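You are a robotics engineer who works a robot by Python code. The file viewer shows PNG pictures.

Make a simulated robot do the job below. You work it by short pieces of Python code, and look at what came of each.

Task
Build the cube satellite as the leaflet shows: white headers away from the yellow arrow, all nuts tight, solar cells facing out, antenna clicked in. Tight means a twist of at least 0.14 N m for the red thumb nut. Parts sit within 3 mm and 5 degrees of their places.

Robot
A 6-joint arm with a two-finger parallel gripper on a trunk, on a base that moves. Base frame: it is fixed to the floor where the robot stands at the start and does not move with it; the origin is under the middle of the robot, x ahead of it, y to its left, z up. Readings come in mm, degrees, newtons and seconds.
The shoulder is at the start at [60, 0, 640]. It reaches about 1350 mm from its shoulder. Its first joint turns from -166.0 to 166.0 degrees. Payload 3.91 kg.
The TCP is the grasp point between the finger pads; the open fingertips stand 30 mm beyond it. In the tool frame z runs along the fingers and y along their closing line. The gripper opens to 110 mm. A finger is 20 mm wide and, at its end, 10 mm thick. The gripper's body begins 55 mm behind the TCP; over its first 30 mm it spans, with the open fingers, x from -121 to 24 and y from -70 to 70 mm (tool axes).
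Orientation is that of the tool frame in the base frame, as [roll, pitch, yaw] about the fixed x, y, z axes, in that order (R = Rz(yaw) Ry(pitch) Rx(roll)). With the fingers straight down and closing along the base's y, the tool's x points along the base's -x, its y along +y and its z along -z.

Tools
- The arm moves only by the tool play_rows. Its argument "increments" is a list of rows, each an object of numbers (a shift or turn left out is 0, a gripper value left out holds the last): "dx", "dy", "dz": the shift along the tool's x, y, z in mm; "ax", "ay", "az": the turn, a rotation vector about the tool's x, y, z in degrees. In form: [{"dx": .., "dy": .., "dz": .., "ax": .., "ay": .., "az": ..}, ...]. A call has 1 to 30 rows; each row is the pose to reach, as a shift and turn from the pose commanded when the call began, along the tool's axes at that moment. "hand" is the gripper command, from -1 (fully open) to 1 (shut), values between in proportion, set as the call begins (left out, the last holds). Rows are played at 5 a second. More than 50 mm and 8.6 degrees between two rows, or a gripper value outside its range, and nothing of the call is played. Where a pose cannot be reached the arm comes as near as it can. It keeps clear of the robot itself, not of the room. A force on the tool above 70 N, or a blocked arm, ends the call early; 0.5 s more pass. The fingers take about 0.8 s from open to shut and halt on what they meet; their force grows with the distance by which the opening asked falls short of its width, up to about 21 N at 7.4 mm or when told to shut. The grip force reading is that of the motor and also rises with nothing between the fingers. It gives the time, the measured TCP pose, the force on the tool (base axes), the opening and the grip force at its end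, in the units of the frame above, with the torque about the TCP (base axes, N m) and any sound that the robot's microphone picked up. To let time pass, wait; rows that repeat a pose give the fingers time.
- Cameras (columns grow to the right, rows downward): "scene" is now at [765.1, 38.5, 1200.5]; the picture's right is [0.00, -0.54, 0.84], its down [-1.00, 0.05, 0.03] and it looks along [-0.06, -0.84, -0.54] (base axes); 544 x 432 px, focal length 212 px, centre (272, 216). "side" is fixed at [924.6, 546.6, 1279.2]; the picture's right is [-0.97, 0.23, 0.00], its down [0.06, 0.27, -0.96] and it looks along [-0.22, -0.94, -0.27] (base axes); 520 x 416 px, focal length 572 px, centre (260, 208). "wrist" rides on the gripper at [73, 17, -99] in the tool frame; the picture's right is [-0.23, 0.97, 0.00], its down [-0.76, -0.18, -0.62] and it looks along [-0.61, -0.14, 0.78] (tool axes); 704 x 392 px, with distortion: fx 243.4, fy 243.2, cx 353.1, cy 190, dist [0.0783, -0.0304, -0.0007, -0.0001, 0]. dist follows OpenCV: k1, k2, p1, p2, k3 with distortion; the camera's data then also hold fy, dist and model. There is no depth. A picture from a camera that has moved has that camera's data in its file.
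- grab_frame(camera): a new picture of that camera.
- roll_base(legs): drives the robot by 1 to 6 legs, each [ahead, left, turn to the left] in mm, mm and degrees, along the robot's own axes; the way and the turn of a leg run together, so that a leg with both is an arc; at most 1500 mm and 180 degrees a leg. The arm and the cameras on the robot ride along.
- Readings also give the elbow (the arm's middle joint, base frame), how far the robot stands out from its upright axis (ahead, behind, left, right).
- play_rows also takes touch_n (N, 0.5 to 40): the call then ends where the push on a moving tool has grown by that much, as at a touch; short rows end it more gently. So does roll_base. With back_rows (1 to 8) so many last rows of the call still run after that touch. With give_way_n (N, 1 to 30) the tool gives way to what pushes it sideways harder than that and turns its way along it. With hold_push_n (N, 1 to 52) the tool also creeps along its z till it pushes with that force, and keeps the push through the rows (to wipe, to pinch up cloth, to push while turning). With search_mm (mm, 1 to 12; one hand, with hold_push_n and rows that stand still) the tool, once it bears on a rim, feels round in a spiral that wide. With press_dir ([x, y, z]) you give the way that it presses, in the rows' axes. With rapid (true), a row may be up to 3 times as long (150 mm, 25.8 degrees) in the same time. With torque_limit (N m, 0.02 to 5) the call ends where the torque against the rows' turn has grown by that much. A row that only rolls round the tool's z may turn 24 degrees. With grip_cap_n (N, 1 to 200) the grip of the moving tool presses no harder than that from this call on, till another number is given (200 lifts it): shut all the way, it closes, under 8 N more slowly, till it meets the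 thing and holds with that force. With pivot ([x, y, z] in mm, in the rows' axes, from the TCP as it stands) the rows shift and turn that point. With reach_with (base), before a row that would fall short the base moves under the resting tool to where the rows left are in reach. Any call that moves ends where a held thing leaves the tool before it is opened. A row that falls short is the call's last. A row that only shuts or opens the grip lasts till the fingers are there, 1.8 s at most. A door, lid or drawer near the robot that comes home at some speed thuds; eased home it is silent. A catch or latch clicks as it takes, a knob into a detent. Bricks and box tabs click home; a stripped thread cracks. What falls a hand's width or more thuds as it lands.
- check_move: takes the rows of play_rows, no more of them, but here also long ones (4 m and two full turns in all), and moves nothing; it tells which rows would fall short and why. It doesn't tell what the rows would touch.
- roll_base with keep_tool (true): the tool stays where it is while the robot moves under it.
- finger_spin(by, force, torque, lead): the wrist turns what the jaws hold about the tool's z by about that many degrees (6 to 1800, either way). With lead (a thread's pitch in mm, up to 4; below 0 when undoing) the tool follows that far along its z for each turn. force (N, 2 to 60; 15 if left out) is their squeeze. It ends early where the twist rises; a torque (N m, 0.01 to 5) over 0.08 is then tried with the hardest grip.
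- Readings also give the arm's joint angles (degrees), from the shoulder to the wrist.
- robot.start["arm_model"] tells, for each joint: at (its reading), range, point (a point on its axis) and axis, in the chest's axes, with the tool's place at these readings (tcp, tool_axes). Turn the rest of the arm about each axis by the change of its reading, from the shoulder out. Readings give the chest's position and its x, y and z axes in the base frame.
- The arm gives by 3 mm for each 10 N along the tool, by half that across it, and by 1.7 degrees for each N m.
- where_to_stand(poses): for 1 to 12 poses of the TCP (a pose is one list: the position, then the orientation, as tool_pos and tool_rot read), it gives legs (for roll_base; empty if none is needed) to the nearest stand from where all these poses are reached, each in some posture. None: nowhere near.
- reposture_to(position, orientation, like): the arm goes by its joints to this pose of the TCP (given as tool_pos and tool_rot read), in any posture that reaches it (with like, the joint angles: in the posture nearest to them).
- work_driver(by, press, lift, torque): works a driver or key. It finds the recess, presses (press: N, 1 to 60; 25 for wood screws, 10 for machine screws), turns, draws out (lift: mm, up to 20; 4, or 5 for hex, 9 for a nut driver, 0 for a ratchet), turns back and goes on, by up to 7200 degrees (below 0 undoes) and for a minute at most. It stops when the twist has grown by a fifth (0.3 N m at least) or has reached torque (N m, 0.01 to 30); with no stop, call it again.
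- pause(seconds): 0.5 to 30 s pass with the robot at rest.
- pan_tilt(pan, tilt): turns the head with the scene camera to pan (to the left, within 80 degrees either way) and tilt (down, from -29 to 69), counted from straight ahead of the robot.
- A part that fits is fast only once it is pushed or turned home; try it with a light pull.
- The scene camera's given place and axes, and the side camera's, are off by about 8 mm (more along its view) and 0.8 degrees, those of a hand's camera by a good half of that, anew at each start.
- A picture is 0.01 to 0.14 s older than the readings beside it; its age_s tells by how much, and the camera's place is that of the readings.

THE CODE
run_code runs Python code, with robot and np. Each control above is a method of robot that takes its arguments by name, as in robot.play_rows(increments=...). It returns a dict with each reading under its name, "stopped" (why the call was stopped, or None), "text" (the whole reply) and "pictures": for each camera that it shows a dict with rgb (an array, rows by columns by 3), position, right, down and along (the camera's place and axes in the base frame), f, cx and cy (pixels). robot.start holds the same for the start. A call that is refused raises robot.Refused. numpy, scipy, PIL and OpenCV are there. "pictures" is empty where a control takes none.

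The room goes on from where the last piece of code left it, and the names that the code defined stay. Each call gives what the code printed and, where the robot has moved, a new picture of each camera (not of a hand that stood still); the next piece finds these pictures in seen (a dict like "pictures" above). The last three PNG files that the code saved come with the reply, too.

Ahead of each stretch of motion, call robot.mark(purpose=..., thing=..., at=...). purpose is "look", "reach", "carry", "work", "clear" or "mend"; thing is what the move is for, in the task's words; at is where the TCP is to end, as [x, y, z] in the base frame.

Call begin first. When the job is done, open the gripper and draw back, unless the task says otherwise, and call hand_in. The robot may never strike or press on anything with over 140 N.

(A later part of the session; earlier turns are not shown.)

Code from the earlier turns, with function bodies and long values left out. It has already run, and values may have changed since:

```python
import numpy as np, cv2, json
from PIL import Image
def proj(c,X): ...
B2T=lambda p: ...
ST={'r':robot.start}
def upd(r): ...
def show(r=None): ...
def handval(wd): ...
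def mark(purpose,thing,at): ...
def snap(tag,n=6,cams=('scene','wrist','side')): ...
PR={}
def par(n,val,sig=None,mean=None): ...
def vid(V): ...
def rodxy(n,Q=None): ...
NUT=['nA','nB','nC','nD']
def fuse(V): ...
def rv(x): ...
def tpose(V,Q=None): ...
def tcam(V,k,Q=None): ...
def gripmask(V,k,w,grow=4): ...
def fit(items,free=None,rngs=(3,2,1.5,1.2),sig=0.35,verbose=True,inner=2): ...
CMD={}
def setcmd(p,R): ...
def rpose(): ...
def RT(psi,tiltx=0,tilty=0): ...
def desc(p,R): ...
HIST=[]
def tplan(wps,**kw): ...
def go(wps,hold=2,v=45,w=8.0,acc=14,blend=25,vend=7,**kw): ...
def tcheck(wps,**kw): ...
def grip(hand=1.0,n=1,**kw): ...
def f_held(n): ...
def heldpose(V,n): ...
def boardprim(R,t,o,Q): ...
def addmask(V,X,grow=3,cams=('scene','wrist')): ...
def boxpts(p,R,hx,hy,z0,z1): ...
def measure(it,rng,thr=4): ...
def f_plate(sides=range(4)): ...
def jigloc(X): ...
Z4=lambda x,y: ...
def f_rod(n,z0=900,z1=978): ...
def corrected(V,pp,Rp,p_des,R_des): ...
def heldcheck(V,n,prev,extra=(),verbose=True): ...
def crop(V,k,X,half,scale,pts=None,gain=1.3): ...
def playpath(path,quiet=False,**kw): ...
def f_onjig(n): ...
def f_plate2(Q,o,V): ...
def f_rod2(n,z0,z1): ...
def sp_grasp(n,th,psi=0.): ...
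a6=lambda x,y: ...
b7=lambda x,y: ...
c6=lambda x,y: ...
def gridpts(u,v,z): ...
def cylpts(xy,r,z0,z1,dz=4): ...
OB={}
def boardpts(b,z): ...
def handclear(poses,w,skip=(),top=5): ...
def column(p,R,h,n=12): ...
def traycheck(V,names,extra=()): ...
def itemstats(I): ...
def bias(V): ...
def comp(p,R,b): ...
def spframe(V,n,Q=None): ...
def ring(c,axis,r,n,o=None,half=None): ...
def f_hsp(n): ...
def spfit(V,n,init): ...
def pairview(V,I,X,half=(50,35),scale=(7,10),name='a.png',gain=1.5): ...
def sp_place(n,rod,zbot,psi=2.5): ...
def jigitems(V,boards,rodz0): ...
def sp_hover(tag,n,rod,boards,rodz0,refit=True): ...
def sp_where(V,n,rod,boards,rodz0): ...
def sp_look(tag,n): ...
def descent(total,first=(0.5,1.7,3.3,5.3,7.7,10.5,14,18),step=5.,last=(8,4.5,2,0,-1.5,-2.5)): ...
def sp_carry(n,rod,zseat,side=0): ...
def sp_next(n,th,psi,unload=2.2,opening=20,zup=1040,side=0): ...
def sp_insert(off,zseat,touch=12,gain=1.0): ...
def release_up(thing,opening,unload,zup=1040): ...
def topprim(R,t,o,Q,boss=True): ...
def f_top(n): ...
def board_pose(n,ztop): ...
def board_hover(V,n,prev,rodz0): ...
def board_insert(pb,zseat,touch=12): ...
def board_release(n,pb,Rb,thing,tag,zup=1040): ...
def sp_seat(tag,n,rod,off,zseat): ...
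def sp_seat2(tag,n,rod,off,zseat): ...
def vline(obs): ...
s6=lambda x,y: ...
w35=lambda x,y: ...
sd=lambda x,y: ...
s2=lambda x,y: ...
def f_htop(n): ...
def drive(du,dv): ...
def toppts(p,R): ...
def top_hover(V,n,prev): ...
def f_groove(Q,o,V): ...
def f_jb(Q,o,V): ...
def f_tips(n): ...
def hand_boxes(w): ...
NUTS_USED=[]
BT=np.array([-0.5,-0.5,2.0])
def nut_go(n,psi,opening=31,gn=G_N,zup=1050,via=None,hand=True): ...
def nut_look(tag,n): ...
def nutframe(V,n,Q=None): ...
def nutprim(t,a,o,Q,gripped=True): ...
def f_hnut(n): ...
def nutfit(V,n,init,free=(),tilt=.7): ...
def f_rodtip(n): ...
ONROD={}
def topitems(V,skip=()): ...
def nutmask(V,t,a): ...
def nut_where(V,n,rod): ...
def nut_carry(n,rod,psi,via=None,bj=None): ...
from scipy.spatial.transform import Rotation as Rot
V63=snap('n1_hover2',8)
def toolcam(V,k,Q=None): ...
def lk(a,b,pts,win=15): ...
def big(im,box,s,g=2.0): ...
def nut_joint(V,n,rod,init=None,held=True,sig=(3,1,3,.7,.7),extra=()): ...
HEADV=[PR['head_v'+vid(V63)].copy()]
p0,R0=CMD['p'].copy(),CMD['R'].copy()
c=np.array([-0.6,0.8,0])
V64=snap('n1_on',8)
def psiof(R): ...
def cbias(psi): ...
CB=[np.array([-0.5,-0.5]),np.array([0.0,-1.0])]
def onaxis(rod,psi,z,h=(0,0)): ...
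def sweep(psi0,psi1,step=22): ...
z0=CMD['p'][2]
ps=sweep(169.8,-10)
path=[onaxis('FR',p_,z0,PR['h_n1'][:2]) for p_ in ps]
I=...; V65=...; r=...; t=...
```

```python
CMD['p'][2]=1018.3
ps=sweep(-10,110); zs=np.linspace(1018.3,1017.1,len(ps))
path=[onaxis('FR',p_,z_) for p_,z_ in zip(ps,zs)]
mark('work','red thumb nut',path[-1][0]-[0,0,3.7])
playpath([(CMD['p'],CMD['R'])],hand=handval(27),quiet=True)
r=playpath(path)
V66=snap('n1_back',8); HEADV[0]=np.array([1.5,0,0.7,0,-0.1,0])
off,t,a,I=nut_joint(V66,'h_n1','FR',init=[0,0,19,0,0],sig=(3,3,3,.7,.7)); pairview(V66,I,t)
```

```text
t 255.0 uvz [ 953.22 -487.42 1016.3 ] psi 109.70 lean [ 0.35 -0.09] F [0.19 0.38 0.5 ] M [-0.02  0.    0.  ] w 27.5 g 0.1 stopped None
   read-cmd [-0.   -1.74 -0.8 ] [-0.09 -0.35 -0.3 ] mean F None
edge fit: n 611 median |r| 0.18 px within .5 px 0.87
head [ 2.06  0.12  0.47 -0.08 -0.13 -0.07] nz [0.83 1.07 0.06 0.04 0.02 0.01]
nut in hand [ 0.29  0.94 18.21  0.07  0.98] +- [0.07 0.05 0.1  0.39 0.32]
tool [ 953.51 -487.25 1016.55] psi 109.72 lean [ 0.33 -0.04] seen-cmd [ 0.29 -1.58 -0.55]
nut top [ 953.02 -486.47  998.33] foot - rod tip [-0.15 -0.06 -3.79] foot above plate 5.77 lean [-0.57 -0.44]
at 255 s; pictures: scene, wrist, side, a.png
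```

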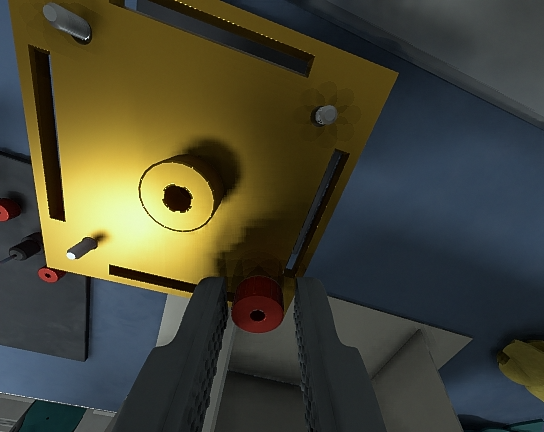

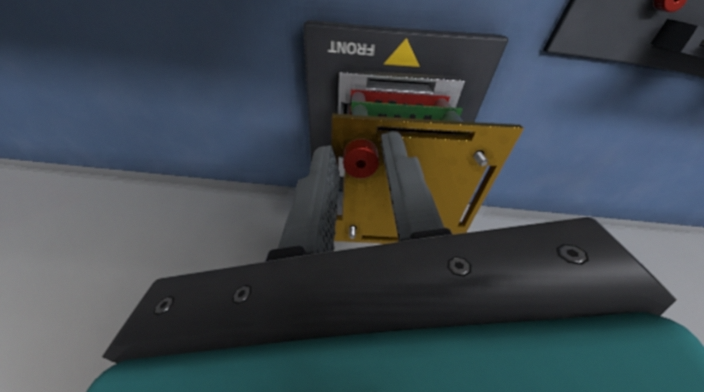

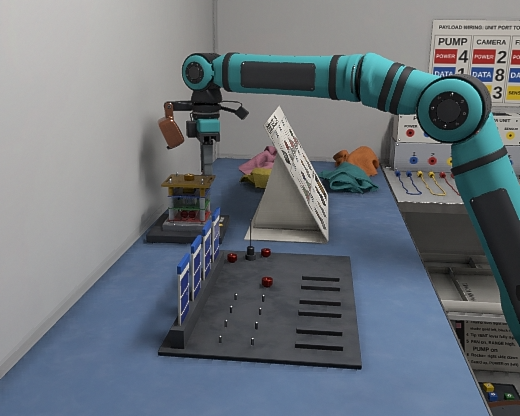

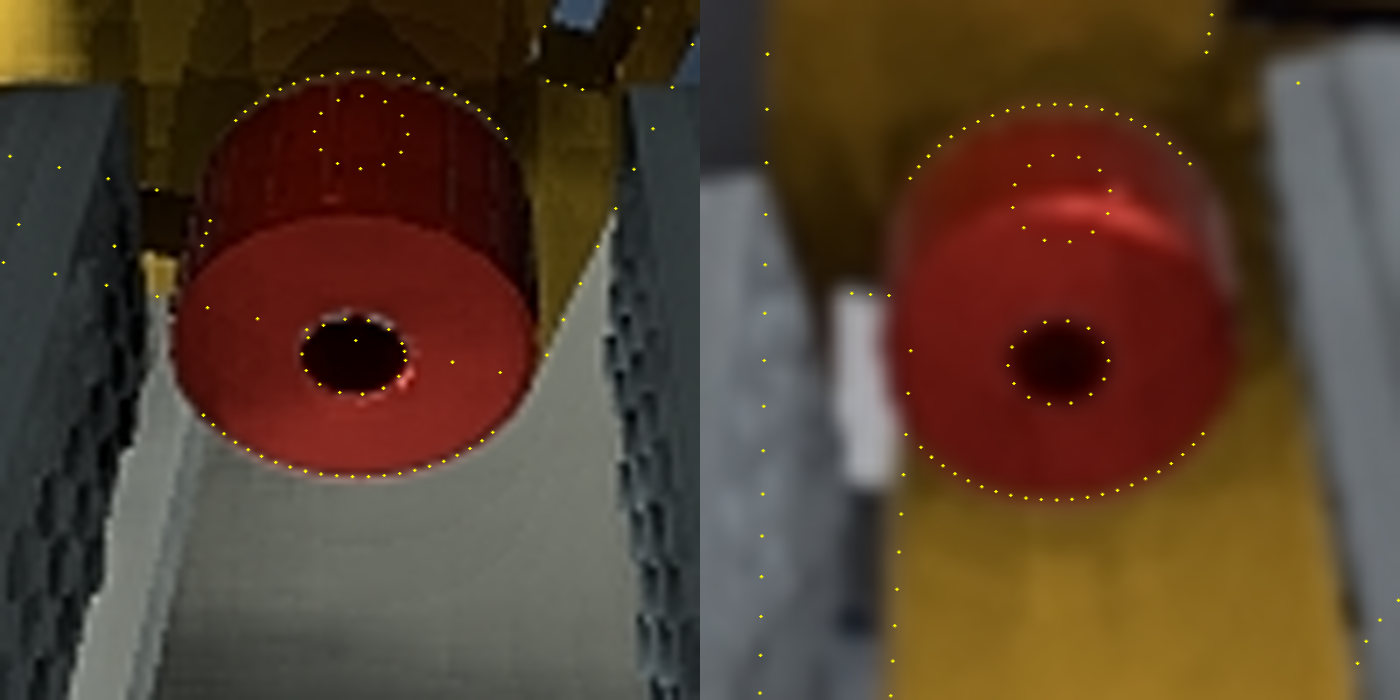

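```python
t0=ST['r']['t']
r=upd(robot.finger_spin(by=1800,force=15,torque=0.2,lead=0.8)); print(r['text']); show(r); print('dt',r['t']-t0, {k:v for k,v in r.items() if k not in ('text','pictures')}.keys())
V67=snap('n1_spun',8); p,R=rpose(); HEADV[0]=np.array([2.0,0.1,0.5,0,-0.1,0])*(1 if psiof(R)>45 else 0)
off,t,a,I=nut_joint(V67,'h_n1','FR',init=[0,0,18.2,0,0],sig=(3,3,3,.7,.7)); pairview(V67,I,t)
```

```text
t: 321.7
tool_pos: [742.0, -771.6, 1016.9]
tool_rot: [179.9, -0.1, -9.5]
contact_force: [-0.8, 0.3, 0.2]
mean force: [-0.09, -0.12, -0.42]
moment: [-0.01, -0.01, -0.03]
width: 30.6
grasp_force: 0.1
joint angles: [41.0, 21.4, 0.0, 68.2, 0.1, 90.1, 148.5]
elbow: [324.8, -411.6, 1175.9]
robot x, y, heading: [64.0, -238.5, -0.1]
stands out: [770.0, 305.0, 305.0, 591.0]
chest position: [130.8, -242.1, 638.7]
chest axes: [[1.0, 0.0008, -0.0038], [-0.0008, 1.0, 0.0025], [0.0038, -0.0025, 1.0]]
head pan, tilt: [-0.1, 23.9]
fingers rolled: 1270.0
strokes: 8
t 321.7 uvz [ 952.78 -487.99 1016.9 ] psi -80.50 lean [ 0.12 -0.08] F [-0.85  0.02  0.2 ] M [-0.01 -0.01 -0.03] w 30.6 g 0.1 stopped None
dt 66.69999999999999 dict_keys(['stopped', 't', 'tool_pos', 'tool_rot', 'contact_force', 'mean force', 'moment', 'width', 'grasp_force', 'joint angles', 'elbow', 'robot x, y, heading', 'stands out', 'chest position', 'chest axes', 'head pan, tilt', 'fingers rolled', 'strokes'])
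edge fit: n 532 median |r| 0.19 px within .5 px 0.84
head [ 0.13  1.64  0.52  0.25 -0.16 -0.14] nz [ 0.01  1.7  -0.32  0.04 -0.02  0.07]
nut in hand [-0.3   0.6  19.93 -0.13 -0.15] +- [0.06 0.06 0.08 0.39 0.33]
tool [ 953.34 -485.76 1015.7 ] psi -80.40 lean [0.1  0.05] seen-cmd [ 0.12 -0.08 -1.4 ]
nut top [ 953.18 -486.38  995.77] foot - rod tip [ 0.11  0.11 -6.35] foot above plate 3.21 lean [-0.03 -0.1 ]
at 322 s; pictures: scene, wrist, side, a.png
```

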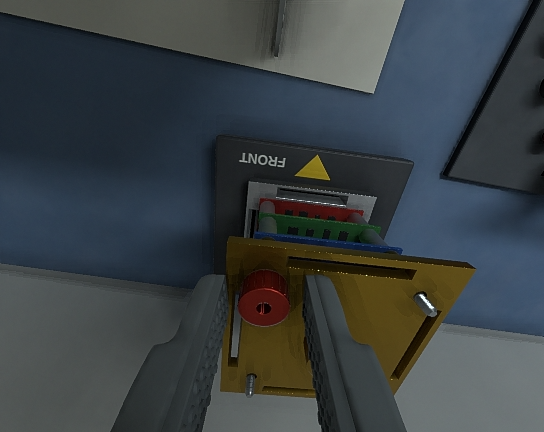

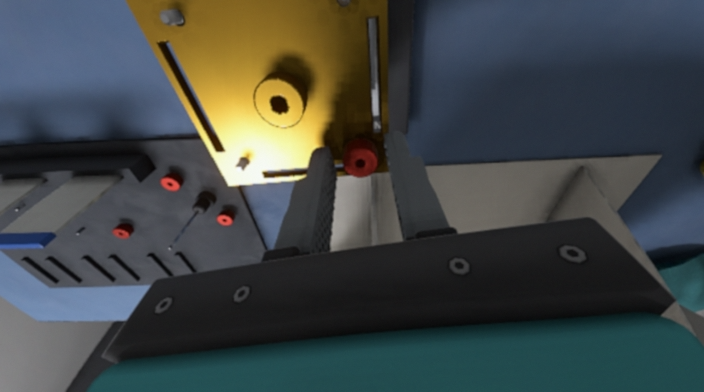

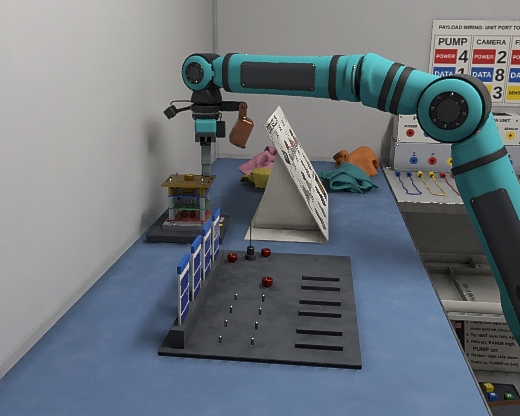

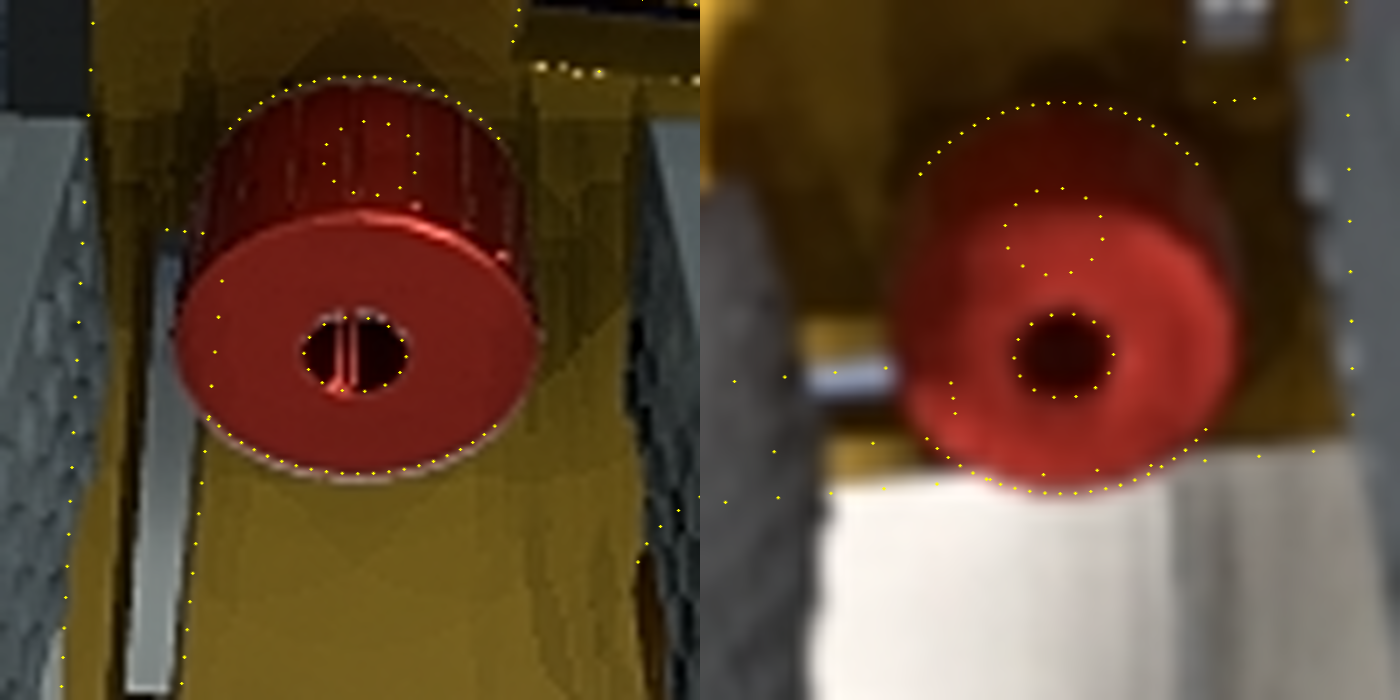

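```python
CB=[np.array([-0.1,-0.9]),np.array([0.0,-1.2])]
setcmd(np.array([953.22,-485.68,1016.2]),RT(-80.2))
PSI=[-80.2]
def roll_to(rod,psi1,dz=0,step=22,h=(0,0),hold=0,**kw):
    ps=sweep(PSI[0],psi1,step); z0=CMD['p'][2]; s=(np.array(ps)-PSI[0])/(psi1-PSI[0])
    path=[onaxis(rod,p_,z0+dz*s_,h) for p_,s_ in zip(ps,s)]
    r=playpath(path+[path[-1]]*hold,**kw)
    q=psiof(CMD['R']); lo,hi=sorted([PSI[0],psi1]); q=q+360*np.round(((lo+hi)/2-q)/360); PSI[0]=q
    return r
def jaws(wd): return playpath([(CMD['p'],CMD['R'])],hand=handval(wd) if wd>0 else 1.0,quiet=True)
def stroke(rod,a,b,dz0=0,tl=0.07,quiet=False):
    roll_to(rod,a,dz=dz0,quiet=True); r=jaws(15.5); w,g=r['width'],r['grasp_force']
    r=roll_to(rod,b,dz=-0.8*(a-b)/360,torque_limit=tl,quiet=True)
    print('t %.1f  %.0f -> %.1f'%(r['t'],a,PSI[0]),'w',w,'g',g,'z %.1f'%r['tool_pos'][2],'F',B2T(r['contact_force']),'M',B2T(r['moment']),r['stopped'])
    return r
print(handclear([onaxis('FR',p_,1013) for p_ in range(-80,211,10)],28,skip=NUTS_USED+['topj','rodFR']))
mark('work','red thumb nut',[*rodxy('FR'),1013.3])
r=stroke('FR',205,-35,dz0=-1.5)
V68=snap('n1_s2',8); HEADV[0]=np.zeros(6)
off,t,a,I=nut_joint(V68,'h_n1','FR',init=[0,0,18.5,0,0],sig=(3,3,3,.7,.7)); pairview(V68,I,t)
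```

```text
leaflet/head 18.2, leaflet/bracket 20.3, wall/bracket 26.0, wall/head 28.3, leaflet/wristcam 32.7
t 326.6  205 -> 201.5 w 18.7 g 8.2 z 1014.9 F [-0.1   0.28 -0.1 ] M [ 0.01 -0.02  0.03] stopped in row 2: the torque grew by the amount asked; the commanded pose is now the measured one
edge fit: n 660 median |r| 0.19 px within .5 px 0.88
head [ 1.6   1.31  0.76 -0.06 -0.36 -0.  ] nz [-0.09  1.95 -0.01  0.04  0.   -0.21]
nut in hand [ 0.82  0.37 18.91 -0.21  0.82] +- [0.07 0.05 0.09 0.41 0.33]
tool [ 953.24 -485.83 1014.53] psi -158.76 lean [-0.18  0.43] seen-cmd [ 0.18 -0.51 -0.17]
nut top [ 953.13 -486.59  995.61] foot - rod tip [ 0.06 -0.16 -6.5 ] foot above plate 3.05 lean [-0.08 -0.4 ]
at 327 s; pictures: scene, wrist, side, a.png
```

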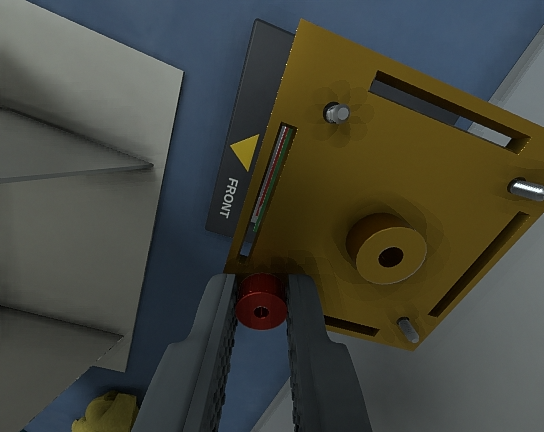

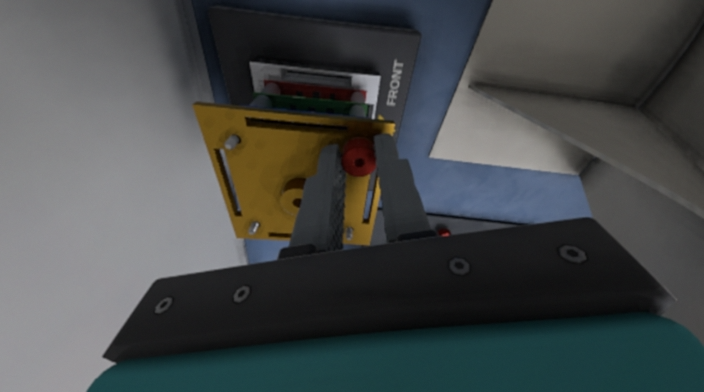

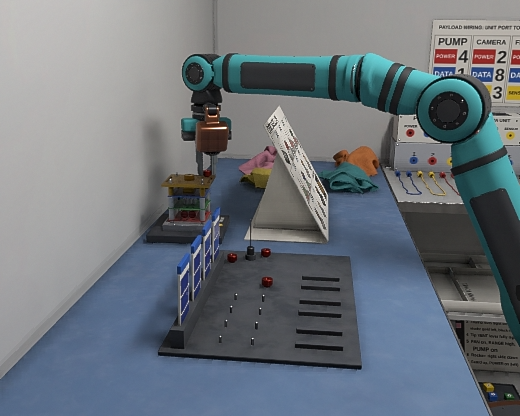

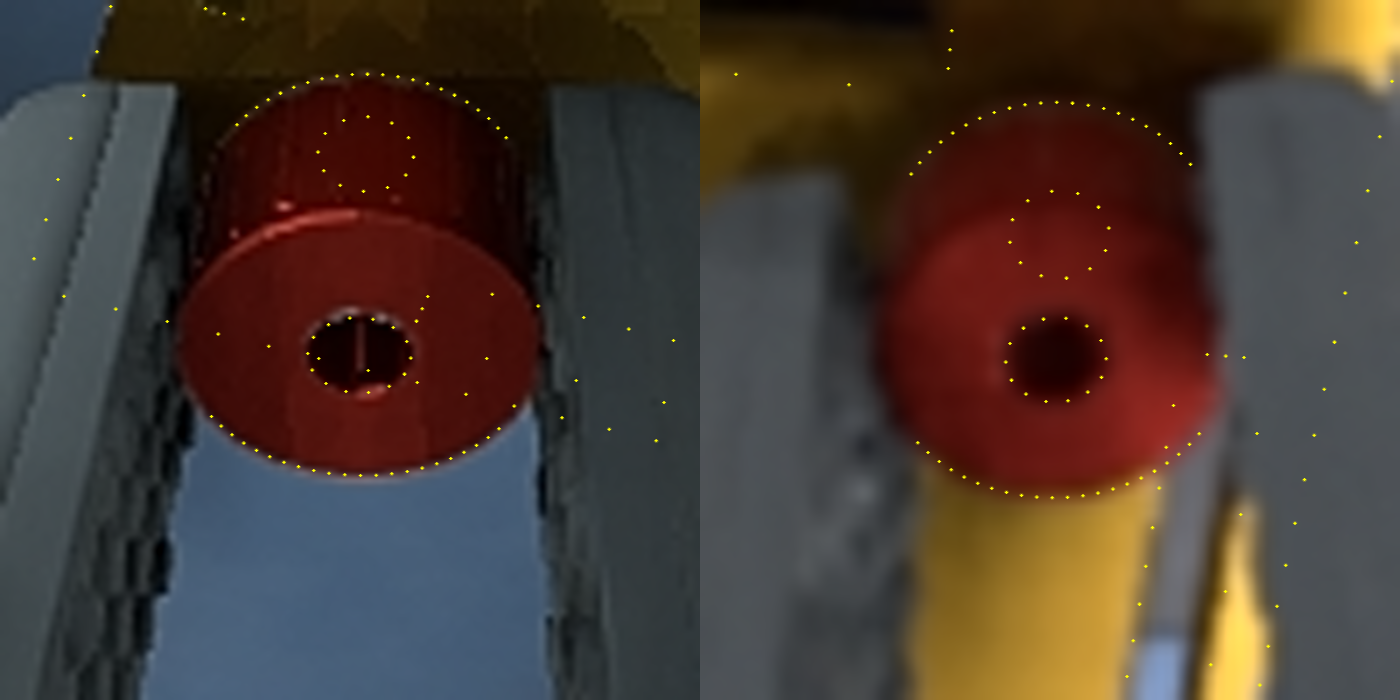

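```python
def creep(rod,deg,step=1.0,tl=0.2):
    p0,R0=CMD['p'].copy(),CMD['R'].copy(); n=int(round(deg/step)); a0=PSI[0]
    path=[(p0+[0,0,-0.8*step*i/360],R0@rv([0,0,step*i])) for i in range(1,n+1)]
    q0=psiof(rpose()[1]); r=playpath(path,torque_limit=tl,quiet=True)
    d=(q0-psiof(rpose()[1])+180)%360-180; PSI[0]=a0-d
    print('t %.1f turned %.1f'%(r['t'],d),'w',r['width'],'g',r['grasp_force'],'F',B2T(r['contact_force']),'M',B2T(r['moment']),r['stopped'])
    return r
r=jaws(-1); show(r)
r=creep('FR',24); print(r['text'])
```

```text
t 327.0 uvz [ 953.34 -487.16 1014.9 ] psi -157.60 lean [-0.15  0.37] F [-0.29  0.22  0.7 ] M [-0.02 -0.02 -0.09] w 18.3 g 20.7 stopped None
t 332.9 turned 21.4 w 18.8 g 21.2 F [-1.34 -1.94 -0.2 ] M [-0.05 -0.13 -0.02] stopped in row 24: the torque grew by the amount asked; the commanded pose is now the measured one
t: 332.9
tool_pos: [743.1, -770.9, 1014.9]
tool_rot: [179.9, 0.3, -108.0]
contact_force: [-1.9, -1.4, -0.2]
moment: [-0.09, -0.11, -0.02]
width: 18.8
grasp_force: 21.2
joint angles: [40.9, 21.4, 0.0, 68.2, 0.1, 90.3, -113.0]
elbow: [328.2, -411.7, 1173.1]
joints allow a turn about the tool's z of: [280.0, -60.0]
robot x, y, heading: [63.9, -238.5, -0.1]
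stands out: [741.0, 305.0, 305.0, 623.0]
chest position: [130.7, -242.2, 638.7]
chest axes: [[1.0, 0.0007, -0.0038], [-0.0007, 1.0, 0.0026], [0.0038, -0.0026, 1.0]]
head pan, tilt: [-0.1, 23.9]
stopped in row 24: the torque grew by the amount asked; the commanded pose is now the measured one
at 333 s; pictures: scene, wrist, side
```

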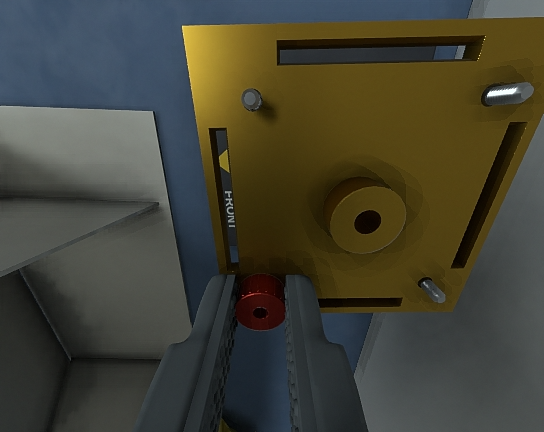

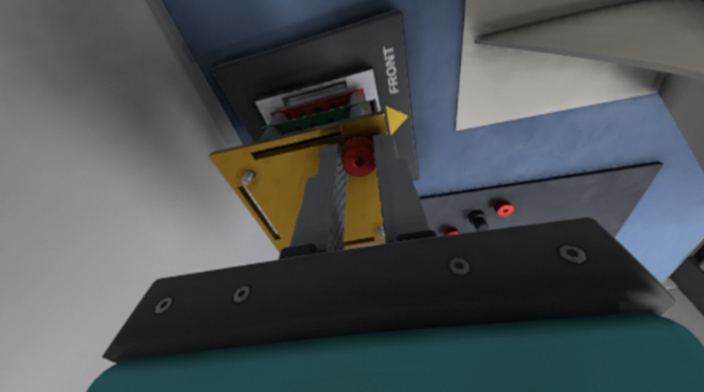

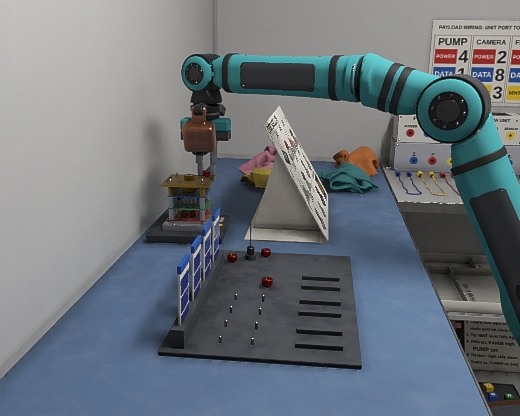

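```python
V69=snap('n1_s3',12)
off,t,a,I=nut_joint(V69,'h_n1','FR',sig=(3,3,3,.7,.7))
def unwrap_nut(V,top,k='scene',angs=np.arange(-180,540,1.0),zs=np.arange(0.5,12,0.25),r=9.9):
    c=tcam(V,k); A,Z=np.meshgrid(np.radians(angs),zs); X=np.c_[top[0]+r*np.cos(A.ravel()),top[1]+r*np.sin(A.ravel()),top[2]-Z.ravel()]
    q=proj(c,X).astype(np.float32); im=cv2.remap(V[k]['f32'].astype(np.float32),q[:,0].reshape(A.shape),q[:,1].reshape(A.shape),cv2.INTER_CUBIC)
    nrm=np.c_[np.cos(A.ravel()),np.sin(A.ravel()),0*A.ravel()]; d=c['position']-X; vis=((d[:,:2]*nrm[:,:2]).sum(1)/np.linalg.norm(d[:,:2],axis=1)>0.3).reshape(A.shape)
    return im*vis[...,None]
rows_=[]
for V in [V68,V69]:
    tt=np.array([953.13,-486.55,995.6]); im=unwrap_nut(V,tt,angs=np.arange(20,200,0.5))
    rows_.append(np.clip(cv2.resize(im,None,fx=4,fy=4,interpolation=cv2.INTER_CUBIC)*3,0,255).astype(np.uint8))
cr=[crop(V,'scene',np.array([953.13,-486.55,992]),36,10,None,2.2) for V in [V68,V69]]
Image.fromarray(np.vstack(rows_+[np.hstack(cr)])).save('a.png')
```

```text
edge fit: n 590 median |r| 0.19 px within .5 px 0.86
head [ 1.85  0.84  0.97 -0.17 -0.24 -0.16] nz [ 0.1   1.96  0.13 -0.04 -0.04  0.11]
nut in hand [ 0.75  0.19 19.08  0.25  0.43] +- [0.08 0.07 0.11 0.4  0.33]
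tool [ 953.07 -485.6  1014.81] psi -178.83 lean [-0.16  0.17] seen-cmd [ 0.   -0.28  0.16]
nut top [ 952.83 -486.3   995.73] foot - rod tip [-0.2   0.16 -6.39] foot above plate 3.17 lean [ 0.1  -0.26]
at 333 s; pictures: a.png
```

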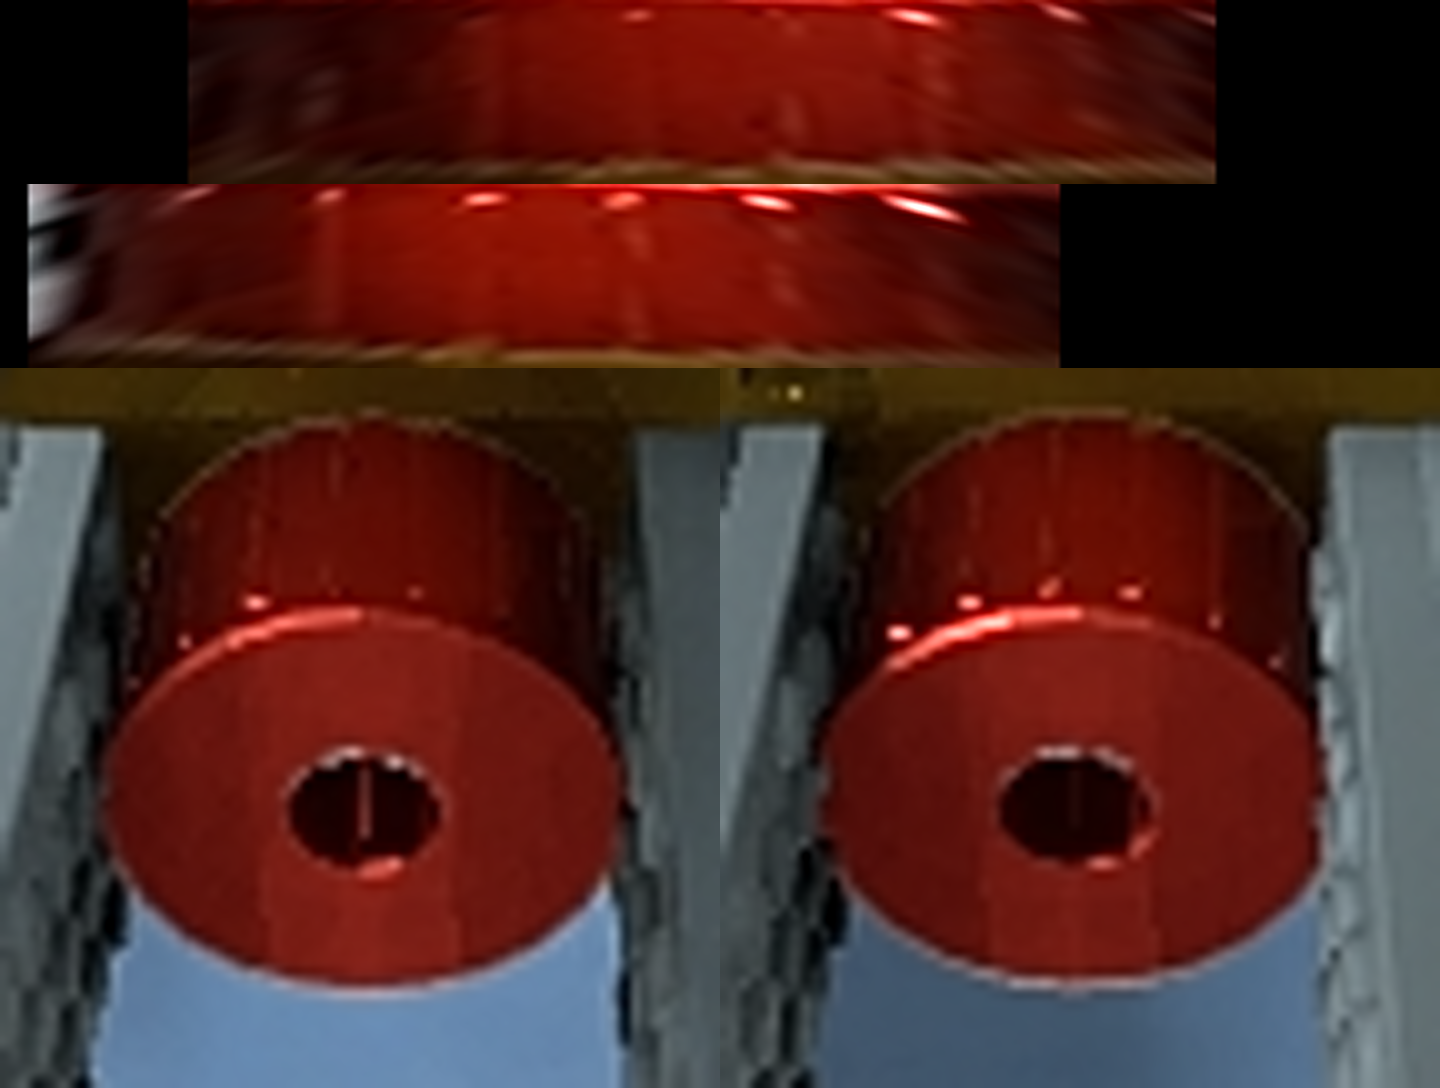

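```python
def ribs(V,top):
    c=tcam(V,'scene'); a0=np.degrees(np.arctan2(*(c['position']-top)[1::-1])); angs=np.arange(a0-48,a0+48,0.5)
    im=unwrap_nut(V,top,angs=angs,zs=np.arange(1.0,10,0.25)); g=im[...,1]+im[...,2]+im[...,0]*0.3; s=g.mean(0)
    from scipy.ndimage import gaussian_filter1d as gf
    s=s-gf(s,14); z=(s*np.hanning(len(s))*np.exp(1j*np.radians(angs)*20)).sum()
    return (np.degrees(np.angle(z))/20)%18, abs(z)/len(s)
NT=np.array([953.1,-486.5,995.65])
print([ribs(V,NT) for V in (V67,V68,V69)])
def twist(deg,n=2,hold=1):
    p0,R0=CMD['p'].copy(),CMD['R'].copy(); path=[(p0,R0@rv([0,0,deg*i/n])) for i in range(1,n+1)]
    r=playpath(path+[path[-1]]*hold,quiet=True); PSI[0]-=deg; show(r); return r
r=twist(4); print(r['text'])
V70=snap('n1_s4',12); off,t,a,I=nut_joint(V70,'h_n1','FR',sig=(3,3,3,.7,.7)); print(ribs(V70,NT))
```

```text
[(np.float64(9.586617785288373), np.float64(0.24613866062550502)), (np.float64(9.198311493854211), np.float64(0.3801031408794575)), (np.float64(7.496719371279435), np.float64(0.7591584292360427))]
t 333.7 uvz [ 953.6  -486.97 1014.9 ] psi 177.80 lean [-0.2   0.11] F [-0.98  0.09 -0.7 ] M [0.03 0.04 0.24] w 18.8 g 20.9 stopped None
t: 333.7
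tool_pos: [743.1, -770.9, 1014.9]
tool_rot: [179.8, 0.1, -111.2]
contact_force: [-0.9, 0.4, -0.7]
moment: [0.04, 0.03, 0.24]
width: 18.8
grasp_force: 20.9
joint angles: [41.0, 21.5, 0.0, 68.2, 0.1, 90.3, -109.7]
elbow: [328.2, -411.7, 1173.1]
joints allow a turn about the tool's z of: [280.0, -60.0]
robot x, y, heading: [63.9, -238.5, -0.1]
stands out: [746.0, 305.0, 305.0, 620.0]
chest position: [130.7, -242.1, 638.7]
chest axes: [[1.0, 0.0009, -0.0037], [-0.0009, 1.0, 0.0026], [0.0037, -0.0026, 1.0]]
head pan, tilt: [-0.1, 23.9]
edge fit: n 568 median |r| 0.18 px within .5 px 0.84
head [ 1.88  0.75  1.06 -0.13 -0.19 -0.19] nz [-0.12  2.22  0.25 -0.03 -0.02  0.09]
nut in hand [ 0.7   0.11 19.24  0.09  0.28] +- [0.09 0.07 0.13 0.4  0.34]
tool [ 953.   -485.61 1014.99] psi 177.91 lean [-0.19  0.13] seen-cmd [-0.06 -0.29  0.35]
nut top [ 952.8  -486.26  995.76] foot - rod tip [-0.28  0.21 -6.36] foot above plate 3.20 lean [-0.11 -0.16]
(np.float64(4.332154242419227), np.float64(0.7152630472978618))
at 334 s; pictures: scene, wrist, side
```

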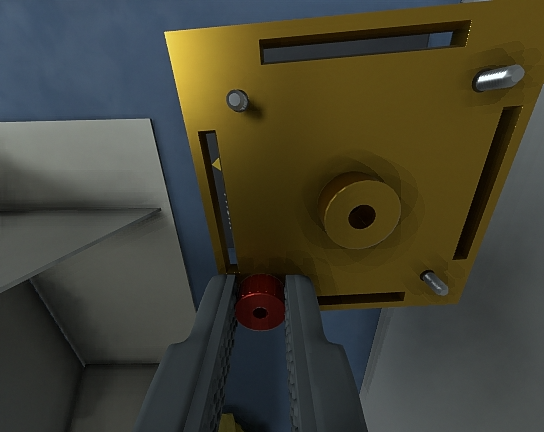

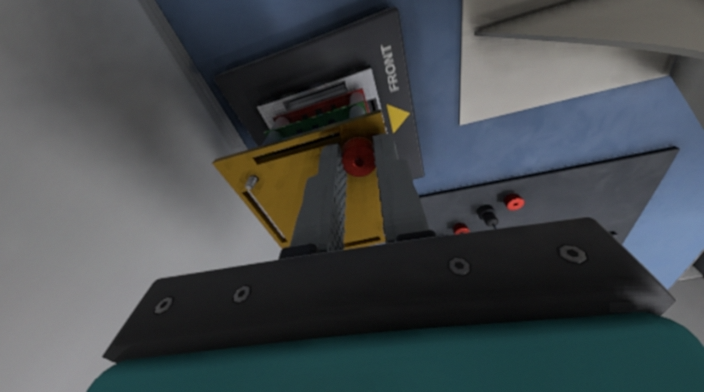

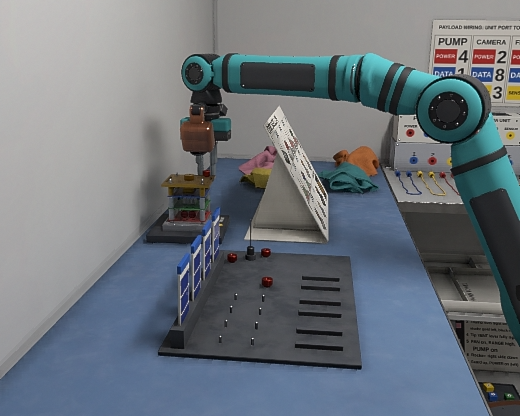

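```python
ONROD['FR']=995.7
hv=[(psiof(tpose(V)[1]),PR['head_v'+vid(V)]) for V in (V63,V64,V65,V66,V67,V68,V69,V70)]
A_=np.array([[np.cos(np.radians(p))-1,np.sin(np.radians(p))] for p,_ in hv]); HM=np.linalg.lstsq(A_,np.array([h for _,h in hv]),rcond=None)[0]
print(HM, np.round(A_@HM-np.array([h for _,h in hv]),2))
def headmodel(psi): return np.array([np.cos(np.radians(psi))-1,np.sin(np.radians(psi))])@HM
_snap0=snap
def snap(tag,n=6,cams=('scene','wrist','side')):
    V=_snap0(tag,n,cams); h=headmodel(psiof(fuse(V)[1])); par('head_v'+tag,h,[.4,.4,.4,.12,.12,.12]); return V
print(OB.keys()); print(NUT, {n:PR[n] for n in NUT}, BT)
OB['nutFR']=np.array([[rodxy('FR')[0]+10*np.cos(a),rodxy('FR')[1]+10*np.sin(a),z] for a in np.linspace(0,6.28,16) for z in (984,990,995.7)])
n='nD'; pg=np.array([*PR[n],PR['nd'][0]+19.5])-BT; p0,R0=CMD['p'].copy(),CMD['R'].copy()
wps=[([p0[0],p0[1],1052],R0),([915,-330,1062],RT(90)),(pg+[0,0,150],RT(0)),(pg+[0,0,60],RT(0)),(pg,RT(0))]
path=tplan(wps,v=40,blend=20,vend=4); print(len(path),handclear(path,31,skip=[n,'topj','nutFR','rodFR']+NUTS_USED,top=7)); print(tcheck(path[2::3]) if False else '')
```

```text
[[-0.98 -0.43 -0.5   0.03  0.13  0.05]
 [ 0.76 -0.96 -0.12 -0.14  0.08  0.05]] [[-0.15  0.39 -0.19 -0.06 -0.01 -0.1 ]
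 [-0.03  0.08 -0.07 -0.07 -0.02 -0.04]
 [-0.04  0.2  -0.43  0.11  0.07  0.13]
 [-0.03 -0.46  0.08 -0.08  0.04  0.06]
 [-0.06 -0.33  0.01 -0.14 -0.02  0.05]
 [ 0.02 -0.13  0.25  0.05  0.09 -0.1 ]
 [ 0.1   0.03  0.03  0.12 -0.01  0.07]
 [ 0.11  0.07 -0.07  0.07 -0.06  0.1 ]]
dict_keys(['p1', 'p2', 'p3', 'p4', 'rack', 'rodBL', 'rodBR', 'rodFL', 'rodFR', 'ant', 'leaflet', 'wall', 'nA', 'nB', 'nD', 'topj'])
['nA', 'nB', 'nC', 'nD'] {'nA': array([ 858.22, -255.46]), 'nB': array([ 793.6 , -295.13]), 'nC': array([ 776.34, -192.88]), 'nD': array([ 776.8 , -142.86])} [-0.5 -0.5  2. ]
34 leaflet/wristcam 30.0, rodFL/tip 37.3, ant/head 37.7, p4/tip 42.7, p3/body 43.7, rodBR/tip 43.9, p4/body 44.4

at 334 s; pictures: none, as the robot has not moved
```

```python
BT=np.array([0.6,-0.2,0.5])
mark('clear','red thumb nut',CMD['p']+[0,0,38])
jaws(31)
n='nD'; pg=np.array([*PR[n],PR['nd'][0]+18.5]); mark('reach','red thumb nut',pg); pg=pg-BT; p0,R0=CMD['p'].copy(),CMD['R'].copy()
wps=[([p0[0],p0[1],1056],R0),([915,-330,1062],RT(90)),(pg+[0,0,150],RT(0)),(pg+[0,0,60],RT(0)),(pg,RT(0))]
path=tplan(wps,v=40,blend=18,vend=4); print(len(path),np.round([p for p,_ in path[:5]],1))
r=playpath(path+[path[-1]]*2)
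V71,g,I=nut_look('n2_pre',n); pairview(V71,I,np.array([*PR[n],PR['nd'][0]]))
```

```text
34 [[ 953.1 -485.3 1022.4]
 [ 953.  -485.2 1042.9]
 [ 951.2 -477.7 1056.3]
 [ 947.8 -463.8 1056.8]
 [ 944.4 -449.9 1057.4]]
t 342.0 uvz [ 774.04 -144.26  892.3 ] psi 0.20 lean [-0.1  0.1] F [ 0.94  0.64 -0.6 ] M [-0.02 -0.01  0.02] w 31.1 g 0.1 stopped None
   read-cmd [-2.16 -1.59  1.46] [0.1 0.1 0.2] mean F [ 0.7   0.53 -0.1 ]
edge fit: n 50 median |r| 0.23 px within .5 px 0.84
tool [ 773.62 -143.35  891.72] psi 0.30 lean [-0.12  0.09] seen-cmd [-2.58 -0.68  0.88] nz [-0.03  0.18 -0.72  0.    0.    0.  ]
nut top in tool [ 0.44  3.22 18.87]
at 342 s; pictures: scene, wrist, side, a.png
```

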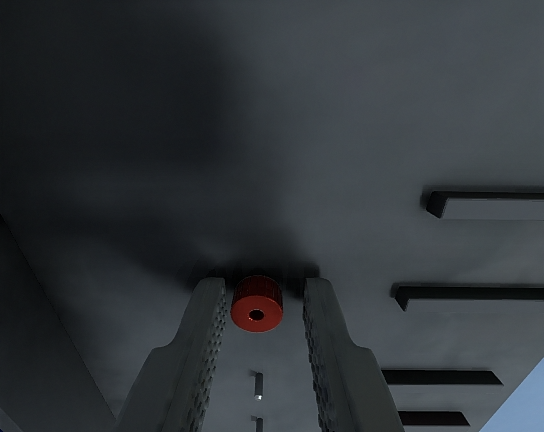

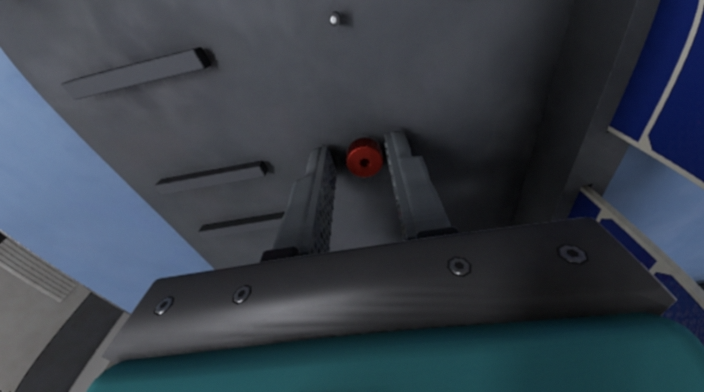

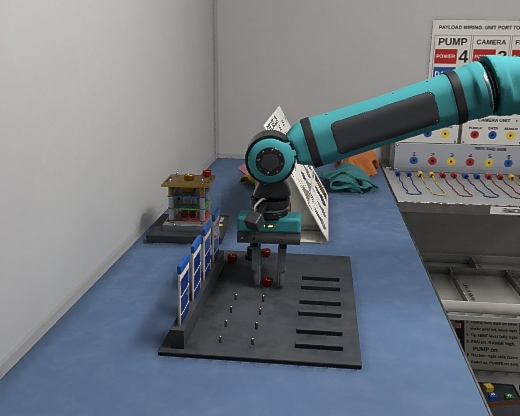

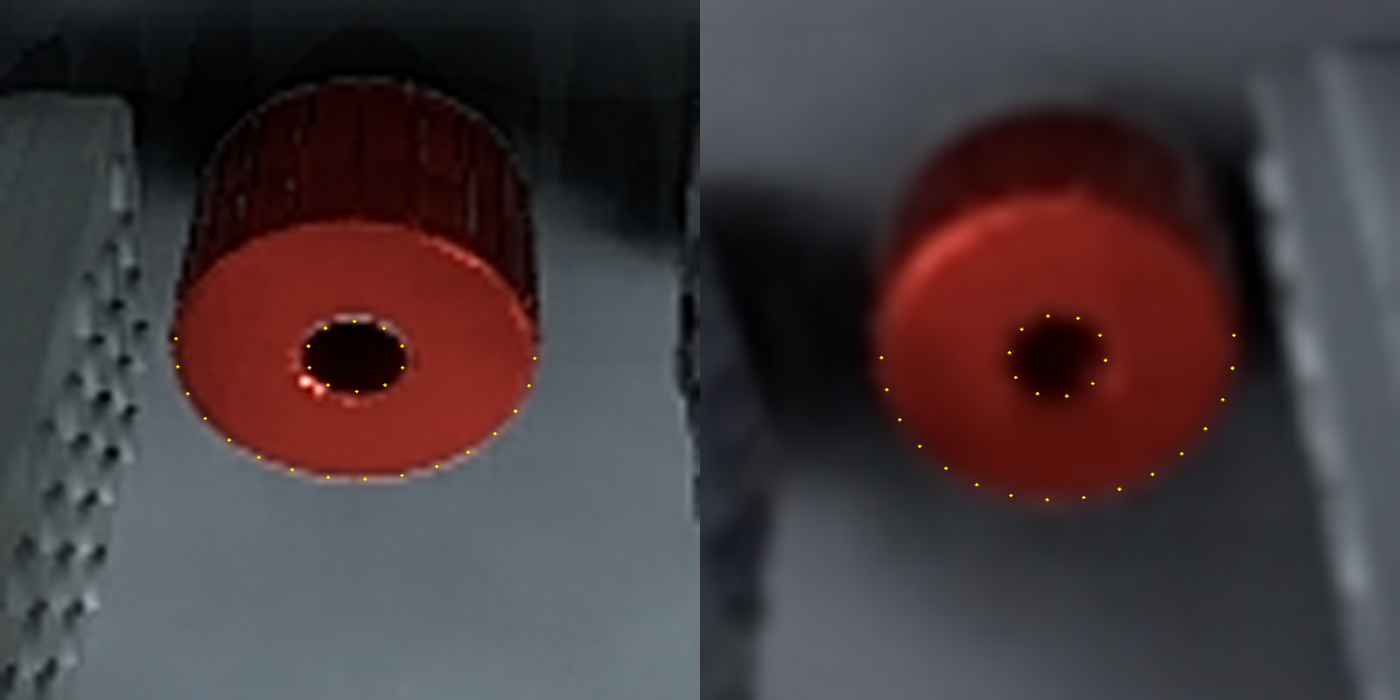

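```python
E=np.array([[*(h[2]-h[0]),*Rot.from_matrix(h[3]@h[1].T).as_rotvec(degrees=True),h[0][0],h[0][1],psiof(h[1])] for h in HIST])
print(np.round(E[-32:],2)); tr=E[:-12][(E[:-12,6]<850)]; print('tray mean',tr[:,:6].mean(0),tr[:,:6].std(0))
p0,R0=CMD['p'].copy(),CMD['R'].copy()
r=playpath([(p0+[3.0,0.4,-0.5],R0)]*2); r=grip(1.0)
V72=snap('n2_grip',8); I=nutfit(V72,'h_n2',[0,0,18.5,0,0]); pairview(V72,I,nutframe(V72,'h_n2')[0])
```

```text
[[  -0.45    0.22    1.5     0.29    0.1     0.05  950.11 -405.1     2.5 ]
 [   0.31   -0.19    2.69    0.19    0.1    -0.05  950.62 -405.31    2.5 ]
 [  -0.93    0.33    0.39    0.19    0.1    -0.05  950.62 -405.31    2.5 ]
 [  -0.55    0.46   -0.1     0.19    0.1    -0.05  950.62 -405.31    2.5 ]
 [   0.61    1.43    2.71    0.21   -0.09   -0.13  709.53   51.56    3.43]
 [   0.52    1.08    2.51    0.2     0.01   -0.13  709.53   51.56    3.43]
 [  -1.26    0.25   -1.29    0.2    -0.09    0.09  988.05 -447.23    2.31]
 [   1.01   -0.16    0.01    0.3    -0.09   -0.11  988.16 -448.54    2.31]
 [   0.95   -1.71    3.18    0.31   -0.19    0.19  987.06 -447.29    2.31]
 [   0.72   -1.36    1.38    0.3    -0.09    0.19  987.06 -447.29    2.31]
 [  -0.27   -0.33   -0.9     0.3    -0.09    0.19  987.06 -447.29    2.31]
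 [  -0.8    -0.65    1.05    0.4    -0.1    -0.15  678.9  -263.37   -0.55]
 [  -1.31   -0.72    1.25    0.4    -0.1    -0.15  678.9  -263.37   -0.55]
 [   0.29   -0.64    1.      0.1    -0.1    -0.25  987.1  -218.65    2.35]
 [   1.03   -1.94    2.09   -0.35   -0.13   -0.36  987.56 -448.76    2.46]
 [  -0.3    -1.47    2.8    -0.35   -0.13   -0.46  987.36 -447.86    2.46]
 [  -0.89   -2.83    0.6     0.34    0.1    -0.36  987.36 -447.86    2.46]
 [   1.6    -0.59    1.26    0.      0.     -0.3   776.84 -192.38    0.  ]
 [   1.69   -0.25    1.66    0.      0.1    -0.3   776.84 -192.38    0.  ]
 [   0.32   -2.5     1.34   -0.15   -0.28   -0.4   953.65 -487.09  170.  ]
 [   0.16   -2.93    0.01   -0.25   -0.26   -0.5   953.05 -486.29  170.  ]
 [  -0.23   -1.93   -1.09    0.23    0.16   -0.2   953.7  -484.66  -10.  ]
 [  -0.58   -2.15    0.1     0.21    0.06   -0.5   953.7  -484.66  -10.  ]
 [  -0.     -1.74   -0.8    -0.09   -0.35   -0.3   953.22 -485.67  110.  ]
 [   0.5    -1.55    0.      0.13   -0.27   -0.4   953.06 -485.32 -155.  ]
 [   0.16   -1.78    0.2     0.17   -0.14   -0.4   953.06 -485.32 -155.  ]
 [   0.28   -1.84    0.21    0.41    0.05   -0.05  953.06 -485.32 -158.55]
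 [   0.28   -1.84    0.21    0.37    0.15    0.95  953.06 -485.32 -158.55]
 [   0.53   -1.65    0.25    0.3     0.11   -0.    953.06 -485.32 -179.  ]
 [   0.53   -1.65    0.25    0.11    0.2     0.8   953.06 -485.32  177.  ]
 [   1.9    -2.24   -0.45    0.21    0.29    0.4   953.06 -485.32  177.  ]
 [  -2.16   -1.59    1.46    0.1     0.1     0.2   776.2  -142.66   -0.  ]]
tray mean [-0.39  0.24  2.35  0.21 -0.01 -0.13] [1.17 0.9  1.36 0.13 0.1  0.13]
t 342.6 uvz [ 777.89 -143.46  891.7 ] psi 0.20 lean [-0.1  0.1] F [0.02 0.85 0.6 ] M [ 0.02 -0.02  0.02] w 31.1 g 0.1 stopped None
   read-cmd [-1.31 -1.2   1.36] [0.1 0.1 0.2] mean F None
t 343.1 uvz [ 777.91 -142.29  892.3 ] psi 0.20 lean [-0.2  0.1] F [0.79 0.17 1.  ] M [ 0.04  0.01 -0.01] w 18.5 g 21.0 stopped None
   read-cmd [-1.29 -0.03  1.96] [0.1 0.2 0.2] mean F [-0.53  0.3   0.61]
edge fit: n 114 median |r| 0.22 px within .5 px 0.88
nut in hand [ 0.39  0.28 18.45 -0.13  0.19] +- [0.05 0.04 0.03 0.4  0.32]
at 343 s; pictures: scene, wrist, side, a.png
```

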